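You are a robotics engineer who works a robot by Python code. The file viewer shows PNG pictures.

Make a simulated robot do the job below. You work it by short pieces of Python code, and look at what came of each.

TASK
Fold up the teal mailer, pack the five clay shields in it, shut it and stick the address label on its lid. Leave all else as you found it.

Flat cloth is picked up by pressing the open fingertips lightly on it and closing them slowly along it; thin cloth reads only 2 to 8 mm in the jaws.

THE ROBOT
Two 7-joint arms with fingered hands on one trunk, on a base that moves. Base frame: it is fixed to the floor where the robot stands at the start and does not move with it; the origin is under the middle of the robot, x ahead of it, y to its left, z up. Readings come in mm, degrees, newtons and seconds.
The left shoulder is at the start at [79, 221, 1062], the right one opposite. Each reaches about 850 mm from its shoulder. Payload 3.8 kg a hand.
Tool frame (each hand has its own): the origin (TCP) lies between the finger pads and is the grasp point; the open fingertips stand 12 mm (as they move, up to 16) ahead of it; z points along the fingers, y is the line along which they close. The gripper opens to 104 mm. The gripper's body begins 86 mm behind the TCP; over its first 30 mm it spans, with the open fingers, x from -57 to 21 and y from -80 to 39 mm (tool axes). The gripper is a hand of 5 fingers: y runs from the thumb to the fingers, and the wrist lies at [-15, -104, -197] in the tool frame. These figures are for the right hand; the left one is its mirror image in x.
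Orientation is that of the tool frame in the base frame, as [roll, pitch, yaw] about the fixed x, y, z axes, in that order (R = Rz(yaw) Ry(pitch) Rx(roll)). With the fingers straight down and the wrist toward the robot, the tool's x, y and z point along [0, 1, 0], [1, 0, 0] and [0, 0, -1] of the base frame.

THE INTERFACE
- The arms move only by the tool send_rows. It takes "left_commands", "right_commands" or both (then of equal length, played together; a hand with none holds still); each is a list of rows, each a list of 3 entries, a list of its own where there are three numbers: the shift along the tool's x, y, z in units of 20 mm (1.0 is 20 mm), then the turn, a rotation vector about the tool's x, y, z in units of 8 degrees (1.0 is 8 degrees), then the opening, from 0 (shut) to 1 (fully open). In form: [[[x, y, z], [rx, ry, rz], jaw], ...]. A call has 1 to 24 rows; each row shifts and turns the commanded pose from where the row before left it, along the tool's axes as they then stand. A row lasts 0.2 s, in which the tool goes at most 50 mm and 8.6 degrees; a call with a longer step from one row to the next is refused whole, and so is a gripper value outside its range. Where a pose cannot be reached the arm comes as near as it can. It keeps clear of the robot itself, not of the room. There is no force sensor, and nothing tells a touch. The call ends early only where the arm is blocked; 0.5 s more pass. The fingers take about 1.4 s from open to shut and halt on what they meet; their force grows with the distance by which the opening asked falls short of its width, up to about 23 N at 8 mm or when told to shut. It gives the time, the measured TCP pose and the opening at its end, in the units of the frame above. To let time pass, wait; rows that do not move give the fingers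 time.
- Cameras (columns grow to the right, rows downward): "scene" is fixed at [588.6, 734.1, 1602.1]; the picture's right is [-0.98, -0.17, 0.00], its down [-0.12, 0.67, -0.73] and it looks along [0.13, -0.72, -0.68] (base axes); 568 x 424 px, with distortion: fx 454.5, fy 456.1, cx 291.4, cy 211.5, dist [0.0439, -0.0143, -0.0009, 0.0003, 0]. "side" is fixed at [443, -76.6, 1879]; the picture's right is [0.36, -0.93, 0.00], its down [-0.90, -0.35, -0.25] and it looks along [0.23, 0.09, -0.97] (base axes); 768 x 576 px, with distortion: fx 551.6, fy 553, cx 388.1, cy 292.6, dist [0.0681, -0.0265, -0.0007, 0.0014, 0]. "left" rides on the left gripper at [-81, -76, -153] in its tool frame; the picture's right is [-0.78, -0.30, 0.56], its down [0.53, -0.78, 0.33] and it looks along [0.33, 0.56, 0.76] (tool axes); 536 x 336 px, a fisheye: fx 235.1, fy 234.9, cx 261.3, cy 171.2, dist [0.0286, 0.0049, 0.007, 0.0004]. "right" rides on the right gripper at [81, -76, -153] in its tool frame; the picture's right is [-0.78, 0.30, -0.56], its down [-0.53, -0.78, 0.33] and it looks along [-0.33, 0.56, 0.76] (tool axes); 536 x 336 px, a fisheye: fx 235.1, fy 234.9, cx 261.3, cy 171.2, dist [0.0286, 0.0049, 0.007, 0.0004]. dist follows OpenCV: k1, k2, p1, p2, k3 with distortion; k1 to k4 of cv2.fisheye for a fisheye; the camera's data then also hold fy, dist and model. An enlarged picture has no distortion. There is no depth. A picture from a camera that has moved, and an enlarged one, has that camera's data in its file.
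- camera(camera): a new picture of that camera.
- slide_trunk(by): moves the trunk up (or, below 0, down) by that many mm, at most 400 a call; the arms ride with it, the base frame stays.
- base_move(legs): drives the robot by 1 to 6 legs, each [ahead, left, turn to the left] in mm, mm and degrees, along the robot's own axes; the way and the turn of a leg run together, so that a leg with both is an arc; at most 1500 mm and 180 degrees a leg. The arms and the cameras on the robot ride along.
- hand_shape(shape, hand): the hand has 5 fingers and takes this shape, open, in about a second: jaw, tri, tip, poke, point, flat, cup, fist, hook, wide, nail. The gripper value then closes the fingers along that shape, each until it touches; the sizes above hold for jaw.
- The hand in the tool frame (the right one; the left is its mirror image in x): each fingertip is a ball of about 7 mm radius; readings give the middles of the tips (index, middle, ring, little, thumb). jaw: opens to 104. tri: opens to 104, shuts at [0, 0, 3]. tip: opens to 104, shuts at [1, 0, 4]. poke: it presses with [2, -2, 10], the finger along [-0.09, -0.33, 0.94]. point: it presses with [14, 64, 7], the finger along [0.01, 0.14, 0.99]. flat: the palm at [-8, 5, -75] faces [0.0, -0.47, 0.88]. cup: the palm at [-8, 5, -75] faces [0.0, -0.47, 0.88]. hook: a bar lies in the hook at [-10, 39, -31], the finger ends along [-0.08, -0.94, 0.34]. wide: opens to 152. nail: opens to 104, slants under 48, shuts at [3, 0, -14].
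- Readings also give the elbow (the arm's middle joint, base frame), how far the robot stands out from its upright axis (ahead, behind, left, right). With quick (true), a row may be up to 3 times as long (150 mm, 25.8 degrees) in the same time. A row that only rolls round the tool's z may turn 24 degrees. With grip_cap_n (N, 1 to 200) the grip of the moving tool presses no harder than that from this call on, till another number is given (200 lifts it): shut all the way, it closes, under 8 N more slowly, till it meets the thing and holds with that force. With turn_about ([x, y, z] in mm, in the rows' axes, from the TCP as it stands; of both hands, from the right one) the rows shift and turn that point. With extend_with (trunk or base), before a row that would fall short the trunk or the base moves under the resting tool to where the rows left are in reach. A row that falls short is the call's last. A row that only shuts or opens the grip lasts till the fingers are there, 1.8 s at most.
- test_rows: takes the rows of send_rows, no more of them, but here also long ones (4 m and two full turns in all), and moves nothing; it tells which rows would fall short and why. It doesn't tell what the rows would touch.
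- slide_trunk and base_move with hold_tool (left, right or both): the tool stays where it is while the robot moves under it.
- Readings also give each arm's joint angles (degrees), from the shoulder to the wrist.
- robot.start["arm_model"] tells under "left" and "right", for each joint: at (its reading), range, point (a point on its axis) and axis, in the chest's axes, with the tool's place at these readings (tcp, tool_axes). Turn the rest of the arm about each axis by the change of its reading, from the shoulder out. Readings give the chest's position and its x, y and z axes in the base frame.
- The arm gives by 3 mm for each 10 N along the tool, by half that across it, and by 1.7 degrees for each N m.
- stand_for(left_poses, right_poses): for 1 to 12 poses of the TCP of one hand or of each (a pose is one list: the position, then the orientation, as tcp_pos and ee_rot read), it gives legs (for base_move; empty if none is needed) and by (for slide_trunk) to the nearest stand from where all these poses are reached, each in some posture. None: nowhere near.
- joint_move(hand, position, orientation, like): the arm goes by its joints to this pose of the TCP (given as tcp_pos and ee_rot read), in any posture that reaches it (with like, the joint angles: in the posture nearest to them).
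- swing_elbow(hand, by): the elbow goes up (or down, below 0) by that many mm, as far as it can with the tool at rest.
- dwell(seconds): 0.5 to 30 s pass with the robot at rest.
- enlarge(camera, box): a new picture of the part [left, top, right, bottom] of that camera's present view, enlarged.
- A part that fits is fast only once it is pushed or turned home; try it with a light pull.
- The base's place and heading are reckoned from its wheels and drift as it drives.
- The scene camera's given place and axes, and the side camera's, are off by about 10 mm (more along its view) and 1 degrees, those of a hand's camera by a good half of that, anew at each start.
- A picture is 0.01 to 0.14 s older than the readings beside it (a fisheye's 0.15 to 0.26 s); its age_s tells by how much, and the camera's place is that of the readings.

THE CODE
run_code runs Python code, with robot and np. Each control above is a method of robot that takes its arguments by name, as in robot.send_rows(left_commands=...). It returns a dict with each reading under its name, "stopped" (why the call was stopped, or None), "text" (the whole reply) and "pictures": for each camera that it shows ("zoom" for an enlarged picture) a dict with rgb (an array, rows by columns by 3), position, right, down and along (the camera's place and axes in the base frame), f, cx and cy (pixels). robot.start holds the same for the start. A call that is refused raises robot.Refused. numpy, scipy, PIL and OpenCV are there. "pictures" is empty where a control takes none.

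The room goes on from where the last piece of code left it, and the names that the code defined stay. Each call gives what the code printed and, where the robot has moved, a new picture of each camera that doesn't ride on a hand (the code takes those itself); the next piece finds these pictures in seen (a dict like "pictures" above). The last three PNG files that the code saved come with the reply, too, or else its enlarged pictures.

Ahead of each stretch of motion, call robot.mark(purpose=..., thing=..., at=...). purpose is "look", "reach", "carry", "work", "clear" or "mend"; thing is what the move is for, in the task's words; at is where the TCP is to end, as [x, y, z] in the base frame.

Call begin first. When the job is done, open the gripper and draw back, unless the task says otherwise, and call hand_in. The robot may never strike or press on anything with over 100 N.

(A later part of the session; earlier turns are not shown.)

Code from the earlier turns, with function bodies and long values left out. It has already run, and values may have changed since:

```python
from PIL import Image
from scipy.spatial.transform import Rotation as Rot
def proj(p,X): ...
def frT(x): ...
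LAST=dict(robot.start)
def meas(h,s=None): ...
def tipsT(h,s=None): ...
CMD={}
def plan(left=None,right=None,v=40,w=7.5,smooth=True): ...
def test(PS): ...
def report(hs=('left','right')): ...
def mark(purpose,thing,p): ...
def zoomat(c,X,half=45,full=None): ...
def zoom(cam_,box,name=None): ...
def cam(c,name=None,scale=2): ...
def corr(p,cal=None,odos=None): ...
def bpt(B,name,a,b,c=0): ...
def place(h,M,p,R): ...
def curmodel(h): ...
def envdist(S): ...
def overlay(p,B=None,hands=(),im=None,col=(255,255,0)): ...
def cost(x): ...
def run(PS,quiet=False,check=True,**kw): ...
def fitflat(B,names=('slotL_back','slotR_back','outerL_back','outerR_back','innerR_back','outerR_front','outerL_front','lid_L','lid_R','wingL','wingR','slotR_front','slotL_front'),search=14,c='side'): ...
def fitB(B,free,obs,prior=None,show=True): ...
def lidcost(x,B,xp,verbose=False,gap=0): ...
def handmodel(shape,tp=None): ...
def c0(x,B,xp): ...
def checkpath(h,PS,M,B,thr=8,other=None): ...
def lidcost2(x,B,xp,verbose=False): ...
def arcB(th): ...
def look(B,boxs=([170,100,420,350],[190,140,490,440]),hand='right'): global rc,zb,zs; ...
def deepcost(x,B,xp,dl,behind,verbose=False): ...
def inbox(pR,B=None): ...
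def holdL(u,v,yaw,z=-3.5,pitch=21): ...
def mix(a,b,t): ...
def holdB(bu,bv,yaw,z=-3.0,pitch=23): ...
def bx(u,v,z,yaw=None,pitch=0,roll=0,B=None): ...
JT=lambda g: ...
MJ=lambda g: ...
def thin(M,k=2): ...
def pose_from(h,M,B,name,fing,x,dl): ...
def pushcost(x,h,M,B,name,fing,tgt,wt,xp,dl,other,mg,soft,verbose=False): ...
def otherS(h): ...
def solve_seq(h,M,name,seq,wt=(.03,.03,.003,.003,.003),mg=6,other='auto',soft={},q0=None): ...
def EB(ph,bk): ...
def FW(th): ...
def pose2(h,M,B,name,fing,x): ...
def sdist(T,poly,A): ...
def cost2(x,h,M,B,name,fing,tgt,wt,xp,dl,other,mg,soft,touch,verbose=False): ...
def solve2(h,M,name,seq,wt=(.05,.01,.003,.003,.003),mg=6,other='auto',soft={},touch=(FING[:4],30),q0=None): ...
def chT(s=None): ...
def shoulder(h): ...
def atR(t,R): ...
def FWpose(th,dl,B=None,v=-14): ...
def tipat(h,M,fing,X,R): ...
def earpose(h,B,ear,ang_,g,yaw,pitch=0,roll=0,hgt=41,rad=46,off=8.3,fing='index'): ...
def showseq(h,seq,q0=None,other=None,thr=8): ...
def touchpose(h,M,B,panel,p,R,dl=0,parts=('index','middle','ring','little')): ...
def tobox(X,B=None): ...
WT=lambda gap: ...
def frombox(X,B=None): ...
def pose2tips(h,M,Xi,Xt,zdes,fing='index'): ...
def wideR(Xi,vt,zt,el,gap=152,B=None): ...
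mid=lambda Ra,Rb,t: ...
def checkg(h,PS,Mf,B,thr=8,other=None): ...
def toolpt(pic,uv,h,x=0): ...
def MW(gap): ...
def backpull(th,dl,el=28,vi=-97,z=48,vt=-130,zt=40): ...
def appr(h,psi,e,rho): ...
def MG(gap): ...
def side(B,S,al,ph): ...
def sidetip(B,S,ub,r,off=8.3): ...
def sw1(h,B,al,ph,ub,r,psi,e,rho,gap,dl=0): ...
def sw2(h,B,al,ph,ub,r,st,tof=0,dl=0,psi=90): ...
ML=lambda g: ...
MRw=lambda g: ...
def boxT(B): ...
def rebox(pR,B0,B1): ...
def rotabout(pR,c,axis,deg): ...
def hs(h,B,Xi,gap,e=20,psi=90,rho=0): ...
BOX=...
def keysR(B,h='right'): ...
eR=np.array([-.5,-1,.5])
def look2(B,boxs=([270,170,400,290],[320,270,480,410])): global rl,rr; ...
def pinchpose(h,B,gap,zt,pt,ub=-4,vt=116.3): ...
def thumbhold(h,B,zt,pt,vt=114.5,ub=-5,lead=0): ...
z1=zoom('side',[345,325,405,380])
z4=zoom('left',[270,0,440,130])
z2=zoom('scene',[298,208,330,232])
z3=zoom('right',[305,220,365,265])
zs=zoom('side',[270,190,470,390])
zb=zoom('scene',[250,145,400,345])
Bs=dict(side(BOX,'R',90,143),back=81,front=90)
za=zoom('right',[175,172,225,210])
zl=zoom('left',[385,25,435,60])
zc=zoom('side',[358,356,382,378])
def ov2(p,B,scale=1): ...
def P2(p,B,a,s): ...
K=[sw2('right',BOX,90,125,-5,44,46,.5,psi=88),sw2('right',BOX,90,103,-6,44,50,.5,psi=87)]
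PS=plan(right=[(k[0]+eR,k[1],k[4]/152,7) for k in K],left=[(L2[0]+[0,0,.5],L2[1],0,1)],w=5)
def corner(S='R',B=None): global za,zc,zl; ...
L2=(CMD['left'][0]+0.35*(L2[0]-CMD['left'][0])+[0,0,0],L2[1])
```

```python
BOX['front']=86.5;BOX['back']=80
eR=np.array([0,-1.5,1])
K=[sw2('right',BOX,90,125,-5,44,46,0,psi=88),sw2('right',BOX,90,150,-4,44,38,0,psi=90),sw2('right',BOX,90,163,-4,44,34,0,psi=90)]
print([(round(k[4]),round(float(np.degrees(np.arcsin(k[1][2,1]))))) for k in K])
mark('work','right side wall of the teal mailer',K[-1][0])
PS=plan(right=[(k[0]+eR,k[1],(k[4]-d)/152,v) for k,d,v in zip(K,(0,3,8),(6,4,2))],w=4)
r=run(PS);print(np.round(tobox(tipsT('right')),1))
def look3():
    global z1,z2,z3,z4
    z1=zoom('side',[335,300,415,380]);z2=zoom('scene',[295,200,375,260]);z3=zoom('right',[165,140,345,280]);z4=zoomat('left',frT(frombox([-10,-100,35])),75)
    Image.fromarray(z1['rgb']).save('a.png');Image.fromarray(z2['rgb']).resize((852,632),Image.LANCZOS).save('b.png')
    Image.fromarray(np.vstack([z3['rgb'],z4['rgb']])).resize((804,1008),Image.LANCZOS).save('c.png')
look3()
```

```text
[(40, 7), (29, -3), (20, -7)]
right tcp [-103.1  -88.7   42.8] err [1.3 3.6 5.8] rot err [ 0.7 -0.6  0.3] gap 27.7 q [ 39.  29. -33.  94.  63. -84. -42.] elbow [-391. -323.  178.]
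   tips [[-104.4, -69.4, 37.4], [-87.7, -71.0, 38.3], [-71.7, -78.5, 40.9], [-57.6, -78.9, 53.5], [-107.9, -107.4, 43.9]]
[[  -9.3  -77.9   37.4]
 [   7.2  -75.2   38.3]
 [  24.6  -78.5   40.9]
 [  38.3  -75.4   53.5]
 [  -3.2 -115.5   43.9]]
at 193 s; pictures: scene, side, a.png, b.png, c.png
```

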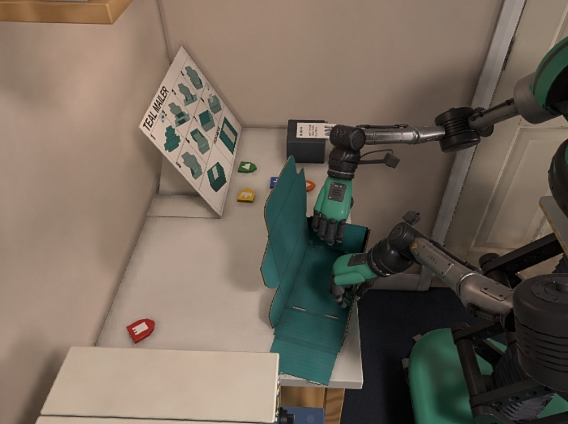

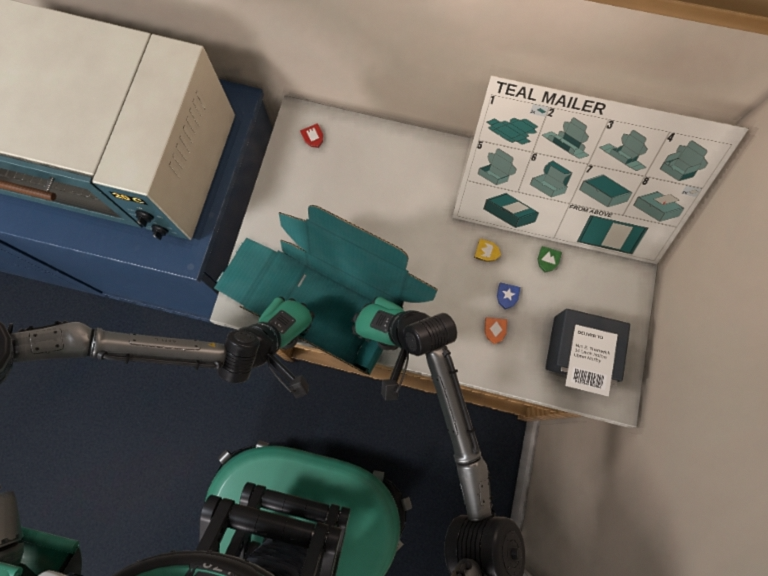

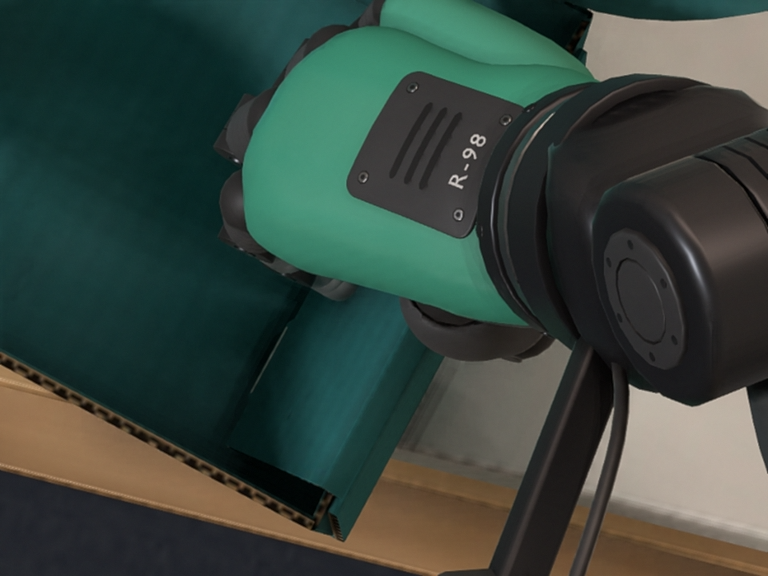

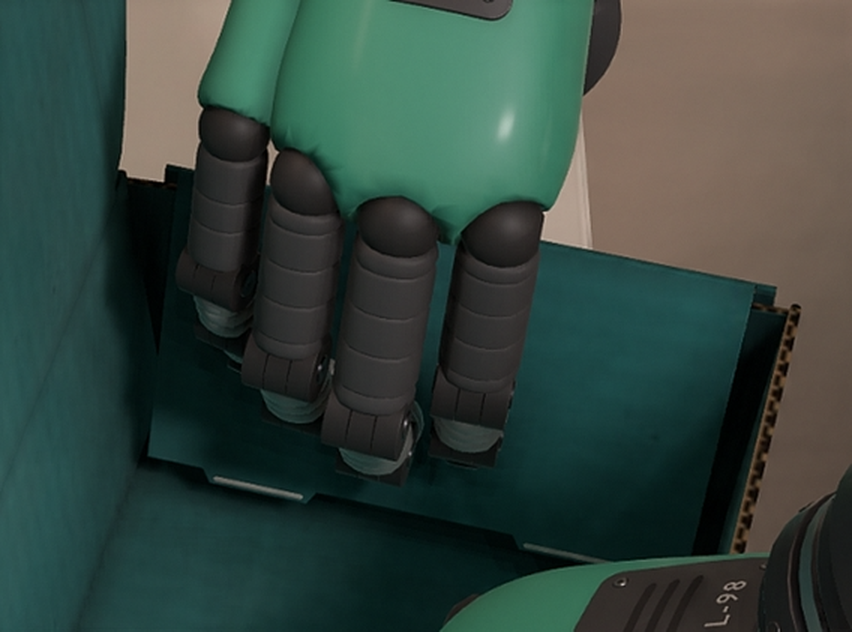

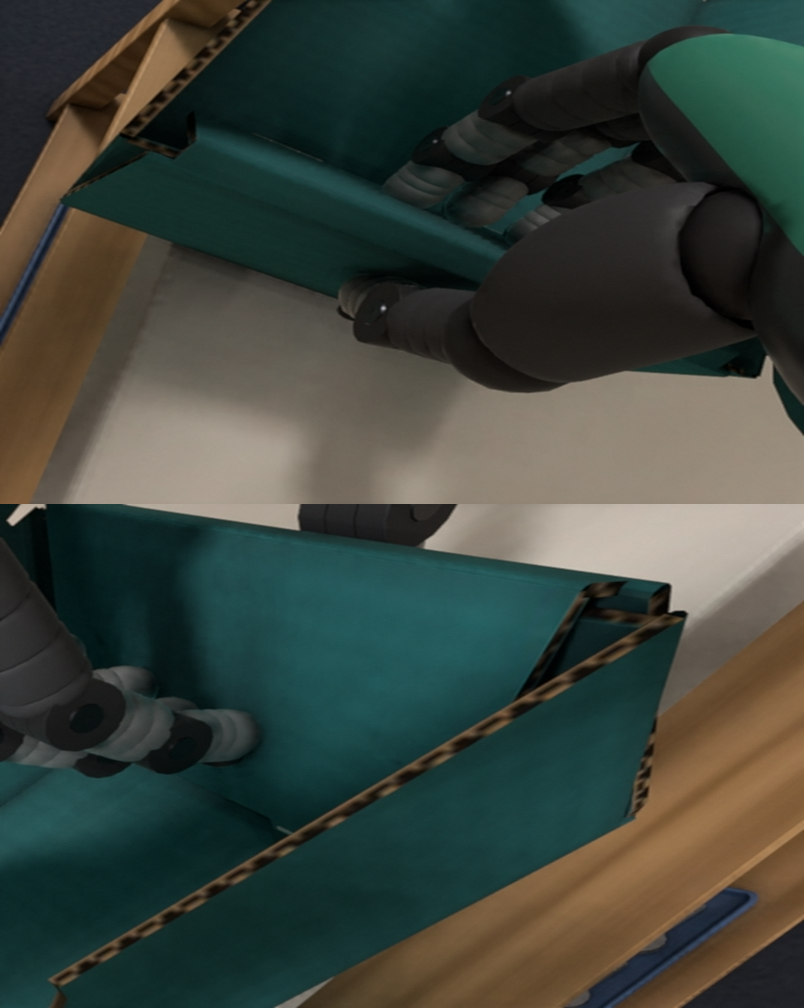

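```python
k=thumbhold('right',BOX,43,-9,115.5,ub=-4,lead=3)
PS=plan(right=[(k[0],k[1],0,3)],w=3);PS['right']+=[PS['right'][-1]]*2
r=run(PS);print(np.round(tobox(tipsT('right')),1),LAST['right_fingertips'])
look3()
```

```text
right tcp [-104.5  -88.1   44.2] err [0.1 3.3 2.8] rot err [ 0.8 -0.6  0.3] gap 25.2 q [ 40.  29. -34.  94.  62. -85. -41.] elbow [-391. -323.  181.]
   tips [[-104.7, -68.6, 38.8], [-89.1, -70.6, 39.0], [-73.7, -77.5, 42.6], [-58.9, -78.0, 54.1], [-108.8, -105.5, 44.8]]
[[  -9.8  -77.2   38.8]
 [   5.8  -75.2   39. ]
 [  22.4  -78.    42.6]
 [  36.9  -74.8   54.1]
 [  -4.5 -113.9   44.8]] [[5.0, 19.4, 2.7], [-10.6, 21.3, 2.3], [-27.2, 17.9, -0.7], [-41.8, 19.4, -12.5], [-0.1, -17.8, 1.9]]
at 194 s; pictures: scene, side, a.png, b.png, c.png
```

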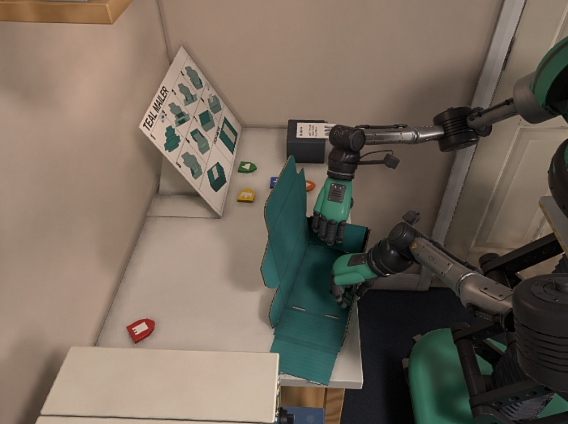

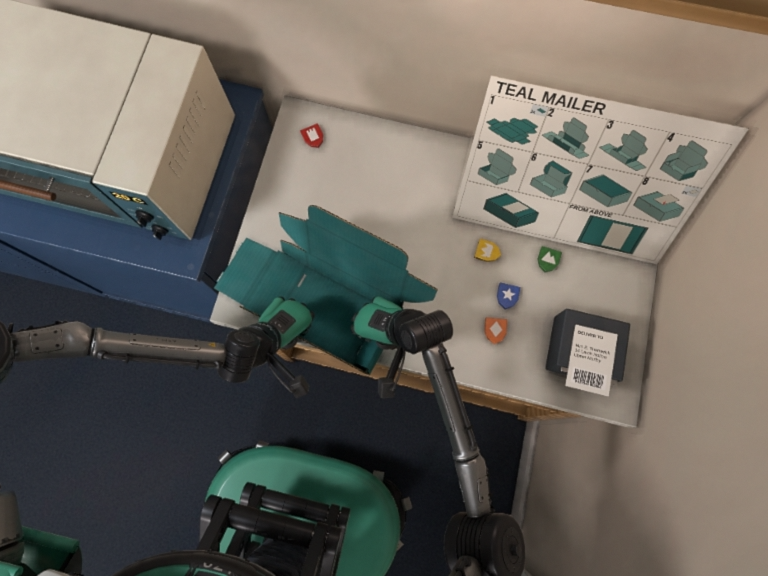

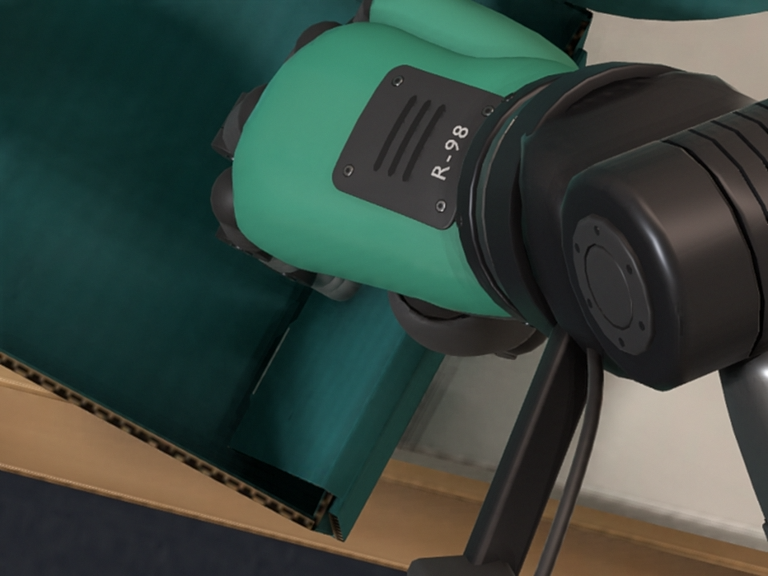

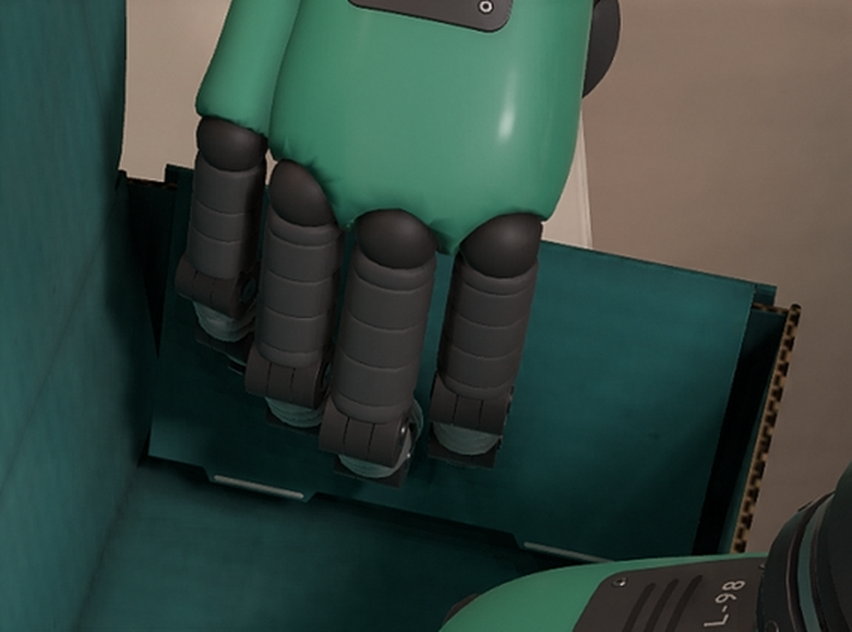

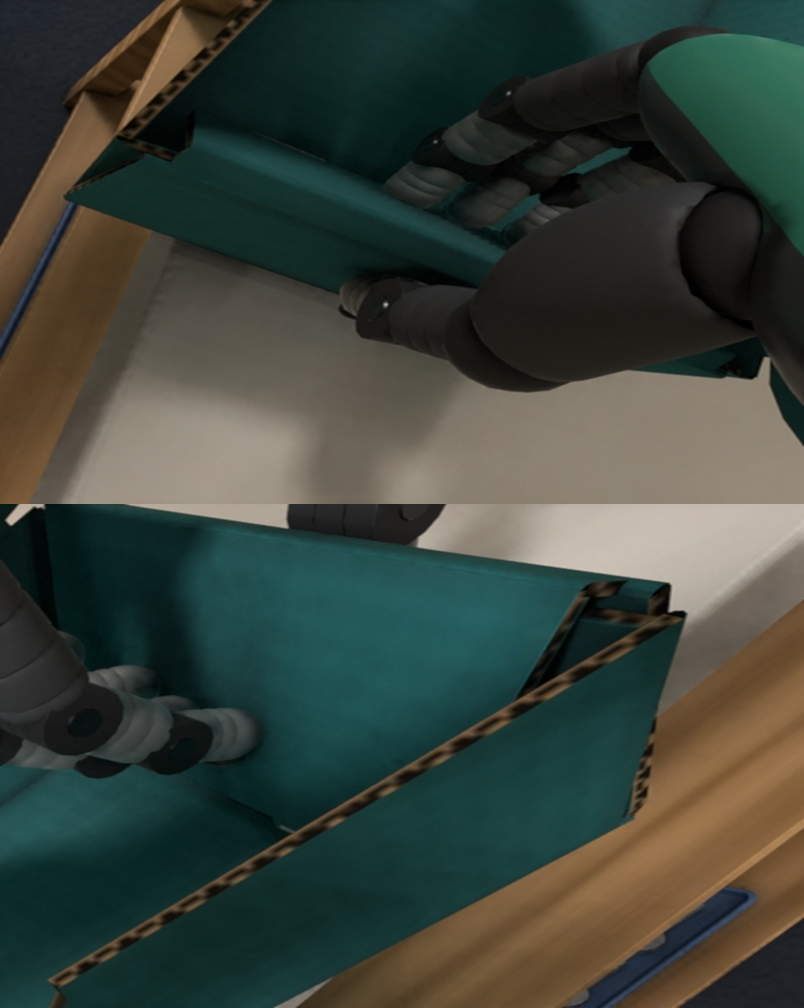

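```python
BOX=dict(BOX,outR=91,spR=60,inR=95,front=84,back=80.5,ebR=91,efR=93)
BT=dict(BOX,u=-72,v=0,yaw=12)
pm,Rm=meas('right');Rn=(pm+[0,-1.5,1],CMD['right'][1])
Ln=(CMD['left'][0]+[0,0,2],CMD['left'][1])
Bm=dict(BOX,u=-74,v=2,yaw=(BOX['yaw']+12)/2)
showseq('right',[rebox(Rn,BOX,B)+(curmodel('right'),B) for B in(BOX,Bm,BT)],thr=-5)
showseq('left',[rebox(Ln,BOX,B)+(curmodel('left'),B) for B in(BOX,Bm,BT)],thr=-5)
def hsT(h,B,X,gap,fing='thumb',e=20,psi=90,rho=0):
    s=1 if h=='right' else -1
    return tipat(h,MG(gap),fing,frombox(X,B),appr(h,B['yaw']+s*psi,e,rho))
def earX(B,ear,a,hgt,rad,off=8.4):
    s=1 if ear[2]=='L' else -1;sa=-1 if ear[1]=='f' else 1
    return tobox(bpt(dict(B,**{ear:a}),ear,sa*(66.7+hgt),s*(105.5+rad),-off),B)[0]
def earkey(B,ear,a,rad,gap,z,dl=0,psi=90,e=20):
    fing='thumb' if ear[1]=='b' else 'index';X=earX(B,ear,a,42,rad);X[2]=z;Bx=dict(B,**{ear:a})
    p,R=hsT('left',B,X,gap,fing,e,psi);p2,_=touchpose('left',MG(gap),Bx,ear,p,R,dl,('thumb',) if fing=='thumb' else('index','middle','ring'))
    p2[2]=p[2];return p2,R,MG(gap),Bx,gap
B0=dict(BT,front=80)
EB=[earkey(B0,'ebL',-3,46,36,49,-8,80),earkey(B0,'ebL',30,44,36,49,0,82),earkey(B0,'ebL',65,40,36,50,0,86),earkey(B0,'ebL',95,34,36,50),earkey(B0,'ebL',120,34,34,50),earkey(B0,'ebL',145,38,30,50),earkey(B0,'ebL',175,33,5,50)]
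q=showseq('left',EB,q0=[25,20,-10,75,90,-50,0],thr=7)
B0=dict(B0,ebL=98)
EF=[earkey(B0,'efL',0,46,36,53,-8),earkey(B0,'efL',30,44,36,53),earkey(B0,'efL',65,40,36,53),earkey(B0,'efL',95,36,36,53),earkey(B0,'efL',120,36,34,53),earkey(B0,'efL',145,42,30,53),earkey(dict(B0,front=86),'efL',175,38,5,53)]
q=showseq('left',EF,q0=q,thr=7)
```

```text
[-104.  -90.   45.] [ 57.  41. -59.  93.  77. -70. -34.] e 0 d 470 oth None {}
[-80. -95.  45.] [ 65.  38. -66.  81.  88. -73. -53.] e 0 d 509 oth None {}
[-56. -96.  45.] [ 70.  31. -69.  68.  94. -78. -72.] e 0 d 549 oth None {}
[-125.   66.   20.] [ 64.  38. -82. 109.  34. -67.  54.] e 0 d 410 oth None {}
[-136.   51.   20.] [ 60.  33. -80. 109.  27. -79.  67.] e 0 d 408 oth None {}
[-144.   33.   20.] [ 65.  26. -85. 107.  27. -88.  84.] e 0 d 419 oth None {}
[ 27. 181.  50.] [ 19.  23. -12.  81.  75. -27.  24.] e 0 d 509 oth None {}
[-16. 173.  50.] [ 12.  27. -13.  91.  75. -25.  27.] e 0 d 477 oth None {'thumb/ebL': -0.0}
[-34. 146.  51.] [ 11.  27. -15.  93.  76. -26.  26.] e 0 d 469 oth None {'thumb/ebL': -0.0}
[-32. 125.  51.] [ 14.  25. -17.  91.  80. -29.  21.] e 0 d 479 oth None {'thumb/ebL': -0.0, 'index/back': 6.3, 'index/ebL': 6.9}
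[-28. 110.  51.] [ 15.  25. -19.  90.  77. -28.  24.] e 0 d 480 oth None {'thumb/ebL': 0.0, 'index/back': 5.2}
[-22.  94.  51.] [ 18.  25. -23.  89.  75. -25.  27.] e 0 d 485 oth None {'thumb/ebL': 0.0, 'index/back': 6.3}
[-16.  90.  51.] [ 20.  25. -25.  87.  76. -24.  28.] e 0 d 490 oth None {'index/back': -0.8, 'thumb/ebL': 0.0, 'middle/back': 1.8, 'index/ebL': 2.2, 'thumb/back': 2.9, 'middle/ebL': 4.3, 'index/lid': 4.6, 'ring/back': 5.1, 'ring/ebL': 6.8}
[-235.  126.   49.] [-25.  52. -17. 125.  67.  -1.  42.] e 0 d 339 oth None {}
[-192.  134.   49.] [-12.  55. -24. 119.  65.  -1.  50.] e 0 d 365 oth None {'index/efL': 0.2, 'middle/efL': 2.1, 'little/inL': 4.8, 'little/spL': 4.9}
[-166.  119.   49.] [ -6.  50. -26. 116.  60.  -6.  53.] e 0 d 380 oth None {'index/efL': -0.0, 'little/outL': 4.8, 'middle/efL': 6.3}
[-158.  101.   49.] [ -4.  44. -26. 115.  54. -10.  56.] e 0 d 384 oth None {'index/efL': 0.0, 'little/outL': 4.8, 'middle/efL': 5.4, 'little/table': 6.8}
[-155.   85.   49.] [ -4.  40. -26. 115.  50. -13.  57.] e 0 d 385 oth None {'index/efL': 0.0, 'middle/efL': 3.5, 'thumb/front': 4.7, 'little/outL': 4.8, 'little/table': 6.8}
[-154.   66.   49.] [ -3.  35. -26. 114.  45. -15.  59.] e 0 d 387 oth None {'index/efL': 0.0, 'middle/efL': 1.0, 'little/outL': 4.7, 'little/base': 4.8, 'ring/efL': 5.2, 'thumb/front': 5.5, 'little/table': 6.7}
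[-154.   58.   49.] [ -3.  34. -26. 114.  42. -16.  60.] e 0 d 387 oth None {'thumb/front': -0.4, 'middle/efL': 0.0, 'index/efL': 0.6, 'ring/efL': 0.8, 'thumb/efL': 2.6, 'middle/front': 2.8, 'ring/front': 2.8, 'little/efL': 3.7, 'index/front': 3.9, 'little/front': 4.2, 'little/base': 4.4, 'little/outL': 5.8}
at 194 s; pictures: none, as the robot has not moved
```

```python
Bq=[dict(BOX,u=-76+4*t,v=3.7-3.7*t,yaw=BOX['yaw']+(12-BOX['yaw'])*t) for t in(.25,.5,.75,1)]
kl=[rebox(Ln,BOX,B)+(0,9) for B in Bq];kr=[rebox(Rn,BOX,B)+(0,9) for B in Bq]
kr[-1]=(kr[-1][0]+[0,0,-3],)+kr[-1][1:]
mark('carry','teal mailer',kr[-1][0])
r=run(plan(left=kl,right=kr,w=3.2))
look(BT,([230,170,430,390],[190,190,490,415]),None)
```

```text
Traceback (most recent call last):
  File "code149", line 5, in <module>
    r=run(plan(left=kl,right=kr,w=3.2))
  File "code34", line 14, in run
    if not quiet: report(tuple(PS))
                  ~~~~~~^^^^^^^^^^^
  File "code16", line 59, in report
    p,R=meas(h);print(h,'tcp',p,'err',p-CMD[h][0],'rot err',np.degrees(rv(R@CMD[h][1].T)),'gap',LAST[h+'_finger_gap'],'q',np.round(LAST[h+'_joint angles']),'elbow',np.round(toT(b2w(LAST[h+'_elbow']))))
        ~~~~^^^
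  File "code16", line 14, in meas
    return toT(b2w(s[h+'_tcp_pos'])),TB.T@odoR()@Rm(s[h+'_ee_rot'])
                                                 ~~^^^^^^^^^^^^^^^^
TypeError: 'numpy.ndarray' object is not callable
at 196 s; pictures: scene, side
```

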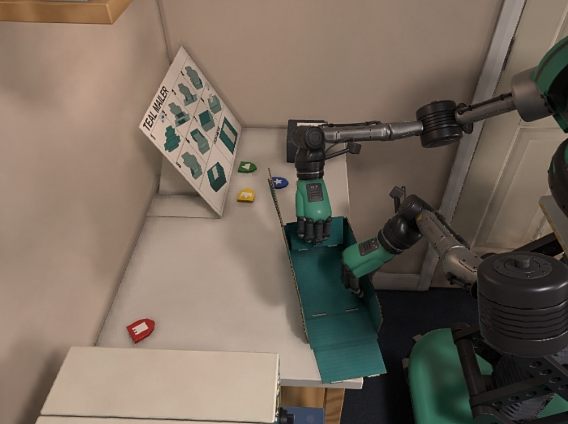

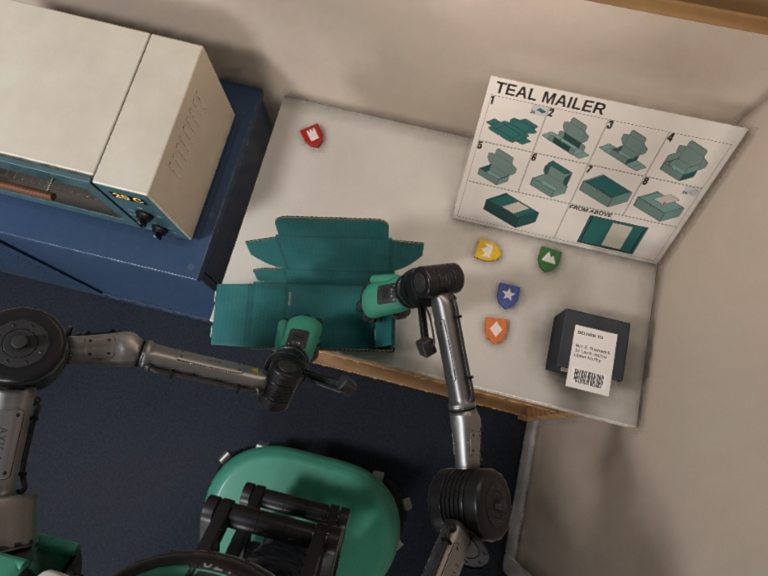

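```python
Rm=lambda e:Rot.from_euler('xyz',e,degrees=True).as_matrix()
import types
used=set()
def names(co):
    for n in co.co_names: yield n
    for k in co.co_consts:
        if isinstance(k,types.CodeType): yield from names(k)
for k,f in list(globals().items()):
    if isinstance(f,types.FunctionType) and f.__code__.co_filename.startswith('code'): used|={n for n in names(f.__code__) if n in globals()}
print(sorted((n+('' if callable(globals()[n]) else '*')) for n in used))
report()
look(BT,([230,170,430,390],[190,190,490,415]),None)
```

```text
['AM*', 'BODY*', 'BOX*', 'Bt*', 'C0*', 'CAL*', 'CAMS*', 'CH_R*', 'CH_p*', 'CMD*', 'DOWN*', 'DZ*', 'EDGE*', 'FING*', 'FLAT*', 'GN*', 'ITIP*', 'Image*', 'JAW*', 'JT', 'KNOWN*', 'LAST*', 'LM*', 'MF*', 'MFs*', 'MG', 'MJ', 'MTIP*', 'MW', 'OBS*', 'ODO*', 'ODOS*', 'P*', 'PIV*', 'PchipInterpolator', 'Rm', 'Rot', 'STAND*', 'Slerp', 'T*', 'TB*', 'TH*', 'W0*', 'W104*', 'W150*', 'XS*', 'ZFIX*', '_M*', '_MW', '_chT', '_hm', '_rod', 'ang', 'appr', 'b2w', 'boxT', 'bpt', 'cam', 'ch*', 'chT', 'chain', 'clear', 'corr', 'cost', 'cost2', 'cray', 'curmodel', 'cv2*', 'dense', 'draw', 'earX', 'envdist', 'fkT', 'fk_chest', 'frT', 'frombox', 'gkey', 'handmodel', 'hh', 'hinge', 'holdL', 'hsT', 'ik', 'ik1', 'least_squares', 'lidcost', 'lidpose', 'linedev', 'look', 'mark', 'match', 'meas', 'minimize', 'names', 'near', 'np*', 'odoR', 'okrows', 'onz', 'ori', 'otherS', 'overlay', 'panels', 'patch', 'pdist', 'place', 'pose2', 'pose2tips', 'pose_from', 'proj', 'pushcost', 'qr*', 'qs*', 'ray', 'rc*', 'report', 'rl*', 'robot*', 'rr*', 'rv', 'sample', 'save', 'sdist', 'seg', 'shoulder', 'side', 'sidetip', 'sw1', 'sw2', 'tag', 'thin', 'tipat', 'tipsT', 'toT', 'tobox', 'torows', 'touchpose', 'tri', 'types*', 'upd', 'w2b', 'wideR', 'x*', 'z1*', 'z2*', 'z3*', 'z4*',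 'za*', 'zb*', 'zc*', 'zl*', 'zoom', 'zoomat', 'zs*']
left tcp [-143.3   34.9   19.9] err [0.5 1.5 0.2] rot err [-0.2 -0.2  0.2] gap 0.0 q [  94.   22. -116.  107.   45.  -73.  105.] elbow [-275.  330.  365.]
   tips [[-142.9, 28.9, 16.6], [-146.2, 45.3, 19.7], [-145.3, 61.5, 22.1], [-144.3, 76.2, 32.7], [-156.7, 33.8, 18.9]]
right tcp [-56.2 -94.3  44.9] err [-0.2  1.9  2.7] rot err [ 0.6 -0.2  0.2] gap 25.1 q [ 55.  21. -39.  68.  70. -93. -75.] elbow [-330. -280.  221.]
   tips [[-65.3, -78.1, 38.7], [-49.3, -73.0, 39.6], [-32.5, -71.0, 42.0], [-19.8, -64.9, 54.6], [-51.2, -112.1, 45.3]]
at 196 s; pictures: a.png, b.png
```

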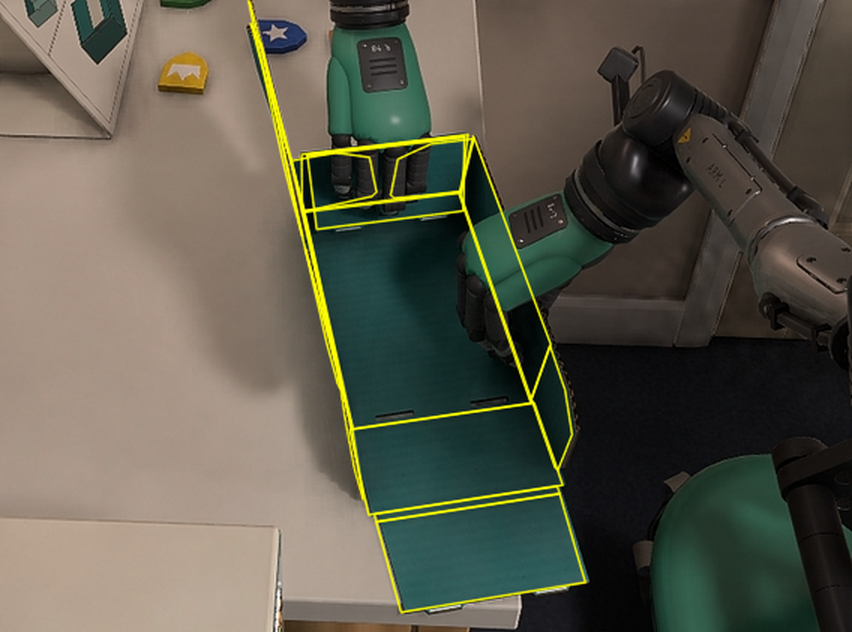

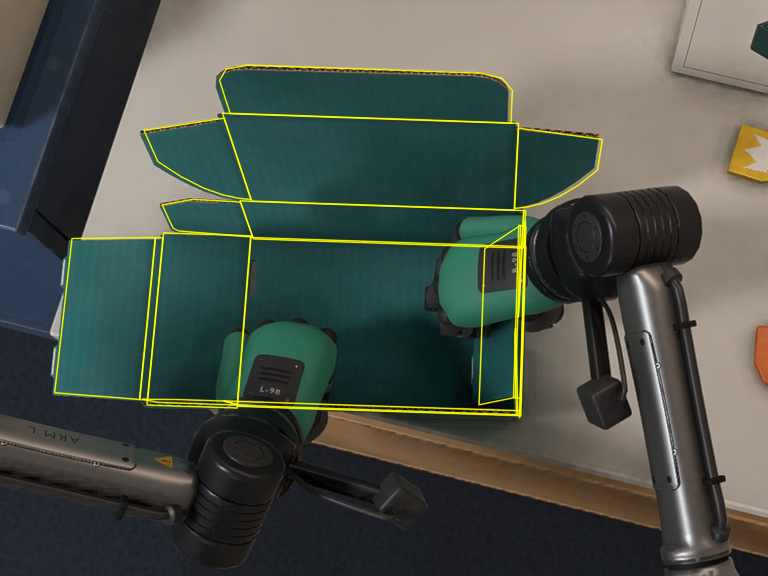

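```python
BOX=fitB(dict(BT,front=81),['u','v','yaw','front','back'],[(zs,'inL',61,247.5,69,240),(zs,'inL',-61,247.5,53,395),(zs,'outL',68,176.5,161,235),(zs,'outL',-68,176.5,146,406),(zs,'front',-133.2,-106,518,417),(zs,'wingR',257,-97.5,517,127),(zs,'wingL',257,97.5,218,117),(zb,'inL',61,247.5,403/1.5,614/1.5),(zb,'inL',-61,247.5,589/1.5,582/1.5),(zb,'efL',-115.5,168,566/1.5,466/1.5)])
B0=dict(BOX,back=80.5)
EB=[earkey(B0,'ebL',-3,46,36,50,-9,80),earkey(B0,'ebL',30,44,36,50,0,82),earkey(B0,'ebL',65,40,36,50,0,86),earkey(B0,'ebL',95,34,36,50),earkey(B0,'ebL',120,34,34,50),earkey(B0,'ebL',145,38,30,50),earkey(B0,'ebL',176,34,5,50)]
pL,RL=CMD['left'];E0=EB[0];eu=boxT(BOX)[:3,0];ev=boxT(BOX)[:3,1]
kl=[(pL+[0,0,3],RL,.3,3),(pL+[-2,4,60],mid(RL,E0[1],.05),.45,20),(bx(-45,150,95),mid(RL,E0[1],.5),.4,35),(bx(45,205,78),mid(RL,E0[1],.9),.35,35),(E0[0]+28*ev+4*eu+[0,0,6],E0[1],36/104,25),(E0[0],E0[1],36/104,14)]
PS=plan(left=kl,w=7.5);RS=place('right',curmodel('right'),*meas('right'))
checkg('left',PS,ML,BOX,thr=10,other=RS);test(PS)
showseq('left',EB,thr=6)
```

```text
{'u': -73.6, 'v': 1.1, 'yaw': 12.1, 'front': 82.7, 'back': 80.2} res [  0.6   0.2  -0.3  -0.3   0.2  -0.3  -0.8   0.5  -0.4  -1.2  -0.9  -0.1   2.4   0.2   0.2  -0.4  -1.    0.9   7.8 -22. ]
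left 21 rows {'thumb/front': (-3.2, 0), 'palm/oven': (-1.8, 17), 'index/base': (5.9, 0), 'middle/base': (6.6, 0), 'index/table': (7.9, 0), 'index/front': (8.4, 0), 'middle/table': (8.6, 0), 'little/table': (9.0, 20), 'thumb/base': (9.8, 0), 'thumb/ebL': (9.8, 20), 'other': (56.7, 2)}
left 21 rows: every row is in reach
left fingertips at the last pose, as now bent (base frame): [[707.0, 270.0, 856.0], [701.0, 275.0, 841.0], [700.0, 282.0, 827.0], [694.0, 297.0, 816.0], [694.0, 266.0, 851.0]]
[ 26. 183.  51.] [ 41.  48. -58.  82.  40.   2.  95.] e 0 d 508 oth None {}
[-18. 174.  51.] [ 30.  51. -49.  92.  52.  -1.  79.] e 0 d 476 oth None {'thumb/ebL': 0.1}
[-36. 147.  51.] [ 32.  52. -54.  94.  58.   0.  73.] e 0 d 468 oth None {'thumb/ebL': -0.0}
[-33. 126.  51.] [ 46.  52. -71.  91.  60.   5.  77.] e 0 d 478 oth None {'thumb/ebL': -0.0}
[-30. 111.  51.] [ 43.  49. -67.  91.  61.   3.  73.] e 0 d 479 oth None {'thumb/ebL': 0.0, 'index/back': 5.2}
[-24.  95.  51.] [ 41.  46. -63.  89.  62.  -0.  69.] e 0 d 484 oth None {'thumb/ebL': 0.0}
[-17.  90.  51.] [ 42.  45. -64.  88.  64.  -0.  68.] e 0 d 490 oth None {'index/back': -0.3, 'thumb/ebL': 0.0, 'index/ebL': 2.2, 'middle/back': 2.3, 'thumb/back': 2.4, 'middle/ebL': 4.4, 'index/lid': 4.8, 'ring/back': 5.6}
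at 196 s; pictures: scene, side
```

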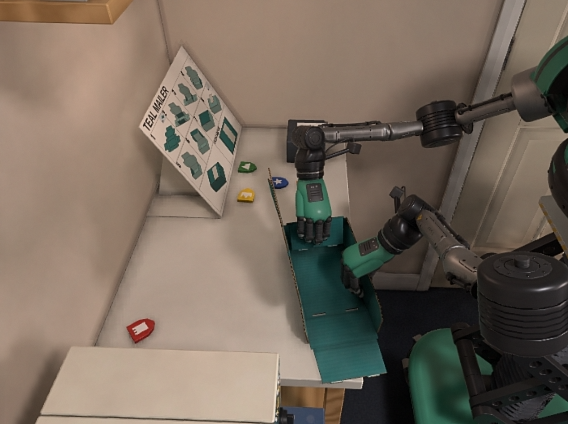

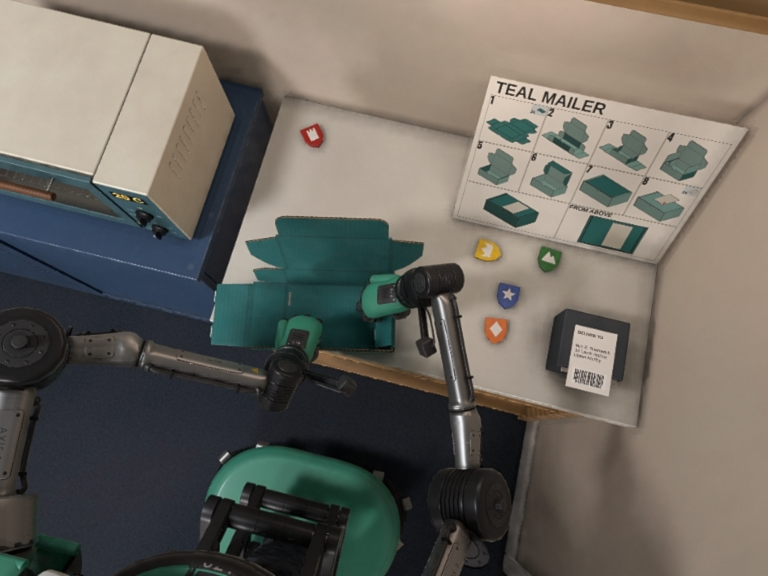

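```python
EB=[earkey(B0,'ebL',-3,46,30,50,-8,68,22),earkey(B0,'ebL',30,44,32,50,0,74,22),earkey(B0,'ebL',65,40,36,50,0,82,22),earkey(B0,'ebL',95,34,36,50,0,88),earkey(B0,'ebL',120,34,34,50),earkey(B0,'ebL',145,38,30,50),earkey(B0,'ebL',176,34,5,50)]
E0=EB[0]
kl=[(pL+[0,0,3],RL,.3,3),(pL+[-2,4,60],mid(RL,E0[1],.05),.45,20),(bx(-45,145,98),mid(RL,E0[1],.5),.36,35),(bx(35,193,82),mid(RL,E0[1],.9),.3,35),(E0[0]+18*ev+2*eu+[0,0,8],E0[1],30/104,22),(E0[0],E0[1],30/104,12)]
PS=plan(left=kl,w=7.5)
checkg('left',PS,ML,BOX,thr=40,other=RS);test(PS)
showseq('left',EB,q0=[25,20,-10,75,90,-50,0],thr=6)
print([round(min(d['oven'].min() for d in map(envdist,place('left',k[2],k[0],k[1]).values()))) for k in EB])
print(np.round(tobox(place('left',MG(30),*E0[:2])['thumb'][::3,:3])))
```

```text
left 22 rows {'thumb/front': (-3.3, 0), 'index/base': (5.9, 0), 'middle/base': (6.6, 0), 'index/table': (7.9, 0), 'index/front': (8.3, 0), 'middle/table': (8.6, 0), 'thumb/base': (9.8, 0), 'little/table': (10.1, 21), 'thumb/ebL': (10.2, 21), 'middle/front': (10.6, 0), 'ring/base': (11.2, 0), 'ring/table': (13.2, 0), 'ring/front': (14.4, 0), 'thumb/table': (15.2, 0), 'thumb/efL': (19.5, 8), 'palm/oven': (19.6, 18), 'little/front': (20.5, 0), 'little/base': (24.6, 0), 'little/oven': (25.3, 18), 'ring/oven': (26.5, 18), 'little/efL': (27.0, 0), 'middle/ebL': (27.7, 15), 'little/outL': (31.5, 0), 'middle/oven': (31.6, 18), 'index/ebL': (32.7, 15), 'ring/efL': (32.9, 0), 'ring/outL': (33.0, 0), 'ring/ebL': (33.9, 15), 'thumb/wingL': (34.8, 21), 'little/apron': (36.1, 21), 'index/apron': (37.7, 1), 'palm/front': (38.4, 0), 'middle/apron': (38.7, 1), 'little/inL': (39.4, 15), 'other': (56.7, 2)}
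left 22 rows: every row is in reach
left fingertips at the last pose, as now bent (base frame): [[708.0, 274.0, 856.0], [701.0, 279.0, 841.0], [698.0, 286.0, 828.0], [689.0, 300.0, 817.0], [696.0, 268.0, 851.0]]
[ 27. 186.  51.] [ 14.  18. -11.  90.  36. -23.  60.] e 0 d 482 oth None {}
[-19. 178.  51.] [  8.  28. -15.  97.  45. -20.  59.] e 0 d 455 oth None {'thumb/ebL': 0.1}
[-37. 148.  51.] [ 13.  37. -25.  97.  57. -16.  54.] e 0 d 455 oth None {'thumb/ebL': -0.0}
[-34. 127.  51.] [ 21.  40. -35.  92.  85. -13.  33.] e 0 d 473 oth None {'thumb/ebL': -0.0}
[-30. 111.  51.] [ 19.  33. -29.  91.  83. -19.  28.] e 0 d 479 oth None {'thumb/ebL': 0.0, 'index/back': 5.2}
[-24.  95.  51.] [ 20.  30. -29.  89.  78. -20.  30.] e 0 d 484 oth None {'thumb/ebL': 0.0}
[-17.  90.  51.] [ 21.  28. -28.  88.  77. -21.  30.] e 0 d 490 oth None {'index/back': -0.3, 'thumb/ebL': 0.0, 'index/ebL': 2.2, 'middle/back': 2.3, 'thumb/back': 2.4, 'middle/ebL': 4.4, 'index/lid': 4.8, 'ring/back': 5.6}
[38, 43, 70, 84, 92, 97, 95]
[[ 85. 230.  89.]
 [ 86. 216.  84.]
 [ 86. 203.  78.]
 [ 86. 190.  72.]
 [ 90. 182.  68.]
 [ 96. 170.  62.]
 [102. 158.  57.]
 [112. 152.  52.]]
at 196 s; pictures: scene, side
```

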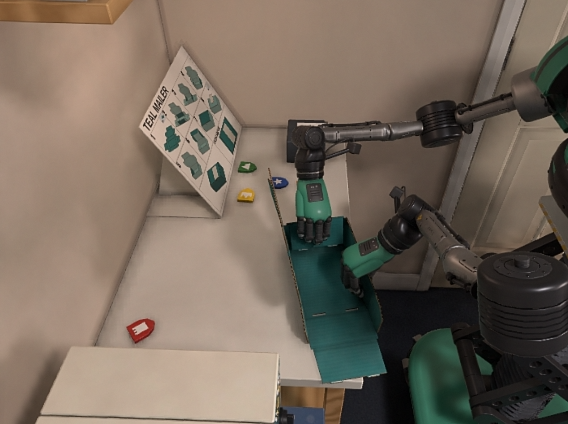

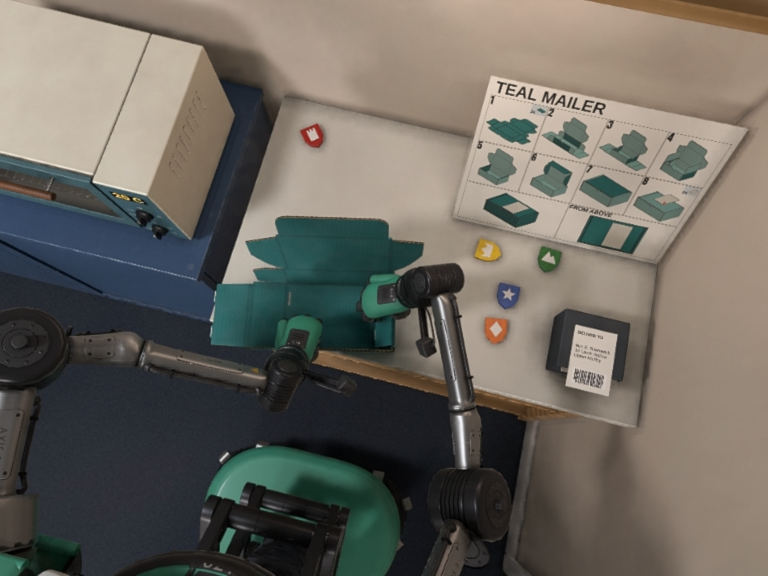

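```python
kl[4]=(E0[0]+13*ev+1*eu+[0,0,8],E0[1],30/104,22)
PS=plan(left=kl,w=7.5);checkg('left',PS,ML,BOX,thr=27,other=RS)
mark('reach','back left ear of the teal mailer',E0[0])
r=run(PS)
look(BOX,([230,220,430,420],[150,190,400,380]),'left')
```

```text
left 21 rows {'thumb/front': (-3.2, 0), 'index/base': (5.9, 0), 'middle/base': (6.6, 0), 'index/table': (7.9, 0), 'index/front': (8.4, 0), 'middle/table': (8.6, 0), 'thumb/base': (9.9, 0), 'little/table': (10.1, 20), 'thumb/ebL': (10.2, 20), 'middle/front': (10.7, 0), 'ring/base': (11.2, 0), 'ring/table': (13.2, 0), 'ring/front': (14.5, 0), 'thumb/table': (15.3, 0), 'thumb/efL': (20.2, 8), 'little/front': (20.6, 0), 'palm/oven': (24.4, 17), 'little/base': (24.6, 0), 'other': (56.7, 2)}
left tcp [ 28.5 186.8  52.5] err [1.4 0.4 1.5] rot err [0.2 0.2 0.3] gap 31.6 q [ 41.  49. -63.  90. -27. -20. 166.] elbow [-427.  449.  225.]
   tips [[51.5, 195.0, 55.5], [46.4, 199.8, 40.9], [42.3, 208.5, 28.1], [33.9, 223.3, 18.1], [11.0, 171.5, 51.0]]
at 202 s; pictures: scene, side, a.png, b.png, c.png
```

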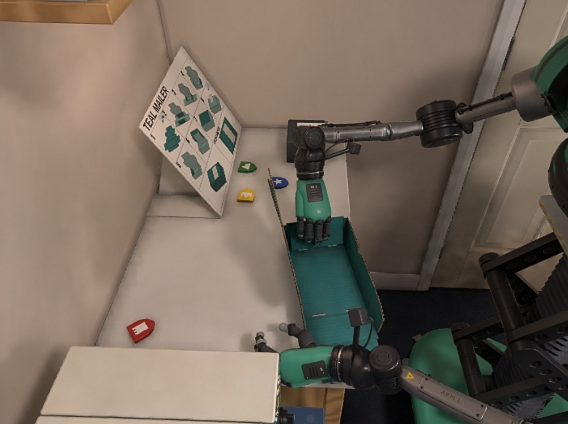

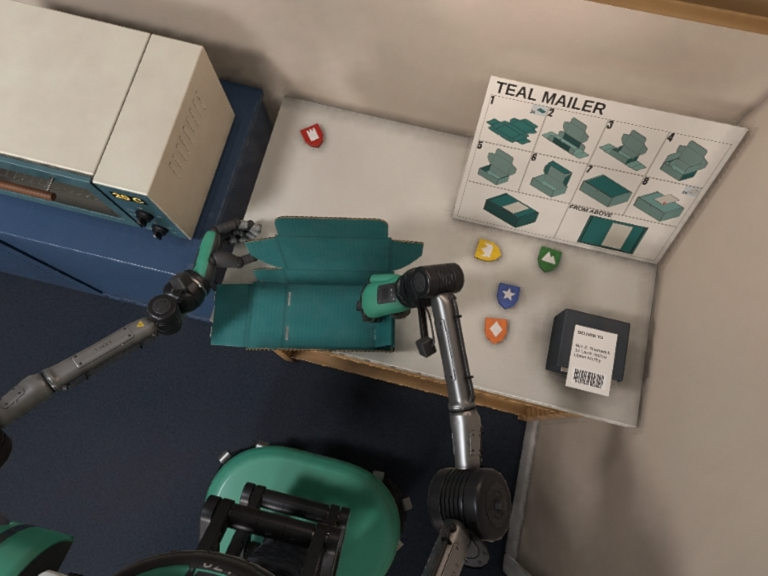

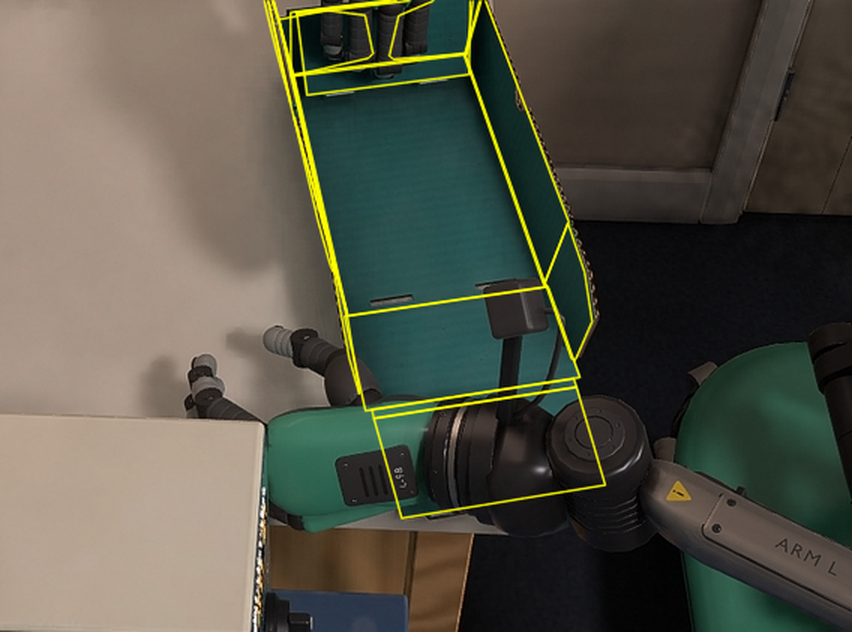

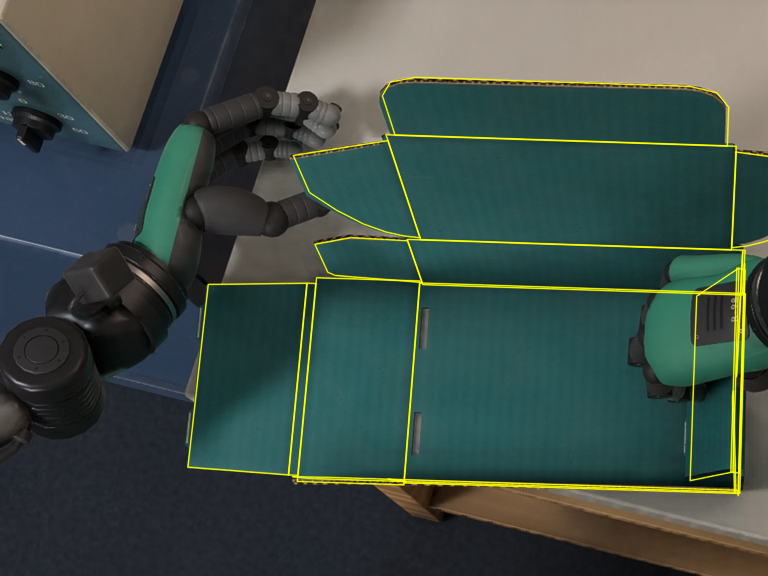

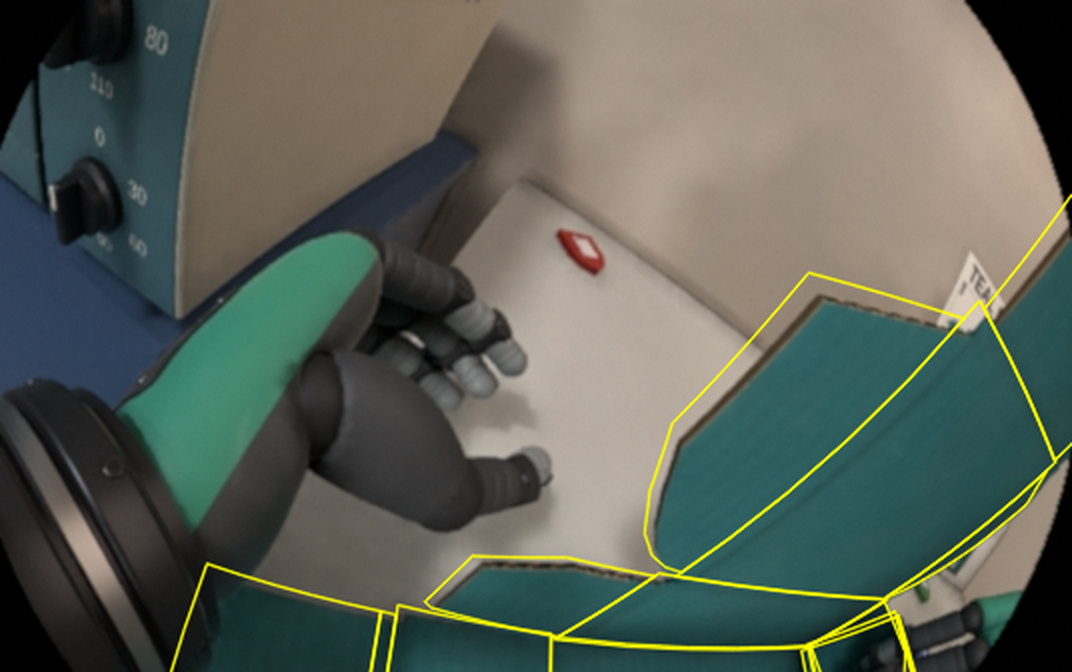

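```python
print([np.round(proj(corr(zs),frT(t))[0]) for t in tipsT('left')],[np.round(proj(corr(zb),frT(t))[0]*1.5) for t in tipsT('left')])
rl=cam('left');Image.fromarray(overlay(rl,BOX)).resize((1072,672),Image.LANCZOS).save('c.png');print(rl.get('age_s'))
eL=np.array([-1,0,-1])
PSe=plan(left=[(k[0]+eL,k[1],k[4]/104,v) for k,v in zip(EB[1:6],(16,14,12,10,9))],w=6);test(PSe)
```

```text
[array([331., 114.]), array([327., 128.]), array([316., 137.]), array([295., 149.]), array([349., 182.])] [array([204., 366.]), array([213., 387.]), array([219., 412.]), array([232., 444.]), array([275., 338.])]
0.235
left 12 rows: every row is in reach
left fingertips at the last pose, as now bent (base frame): [[689.0, 183.0, 855.0], [686.0, 188.0, 839.0], [684.0, 197.0, 825.0], [680.0, 213.0, 814.0], [644.0, 170.0, 850.0]]
at 202 s; pictures: scene, side, c.png
```

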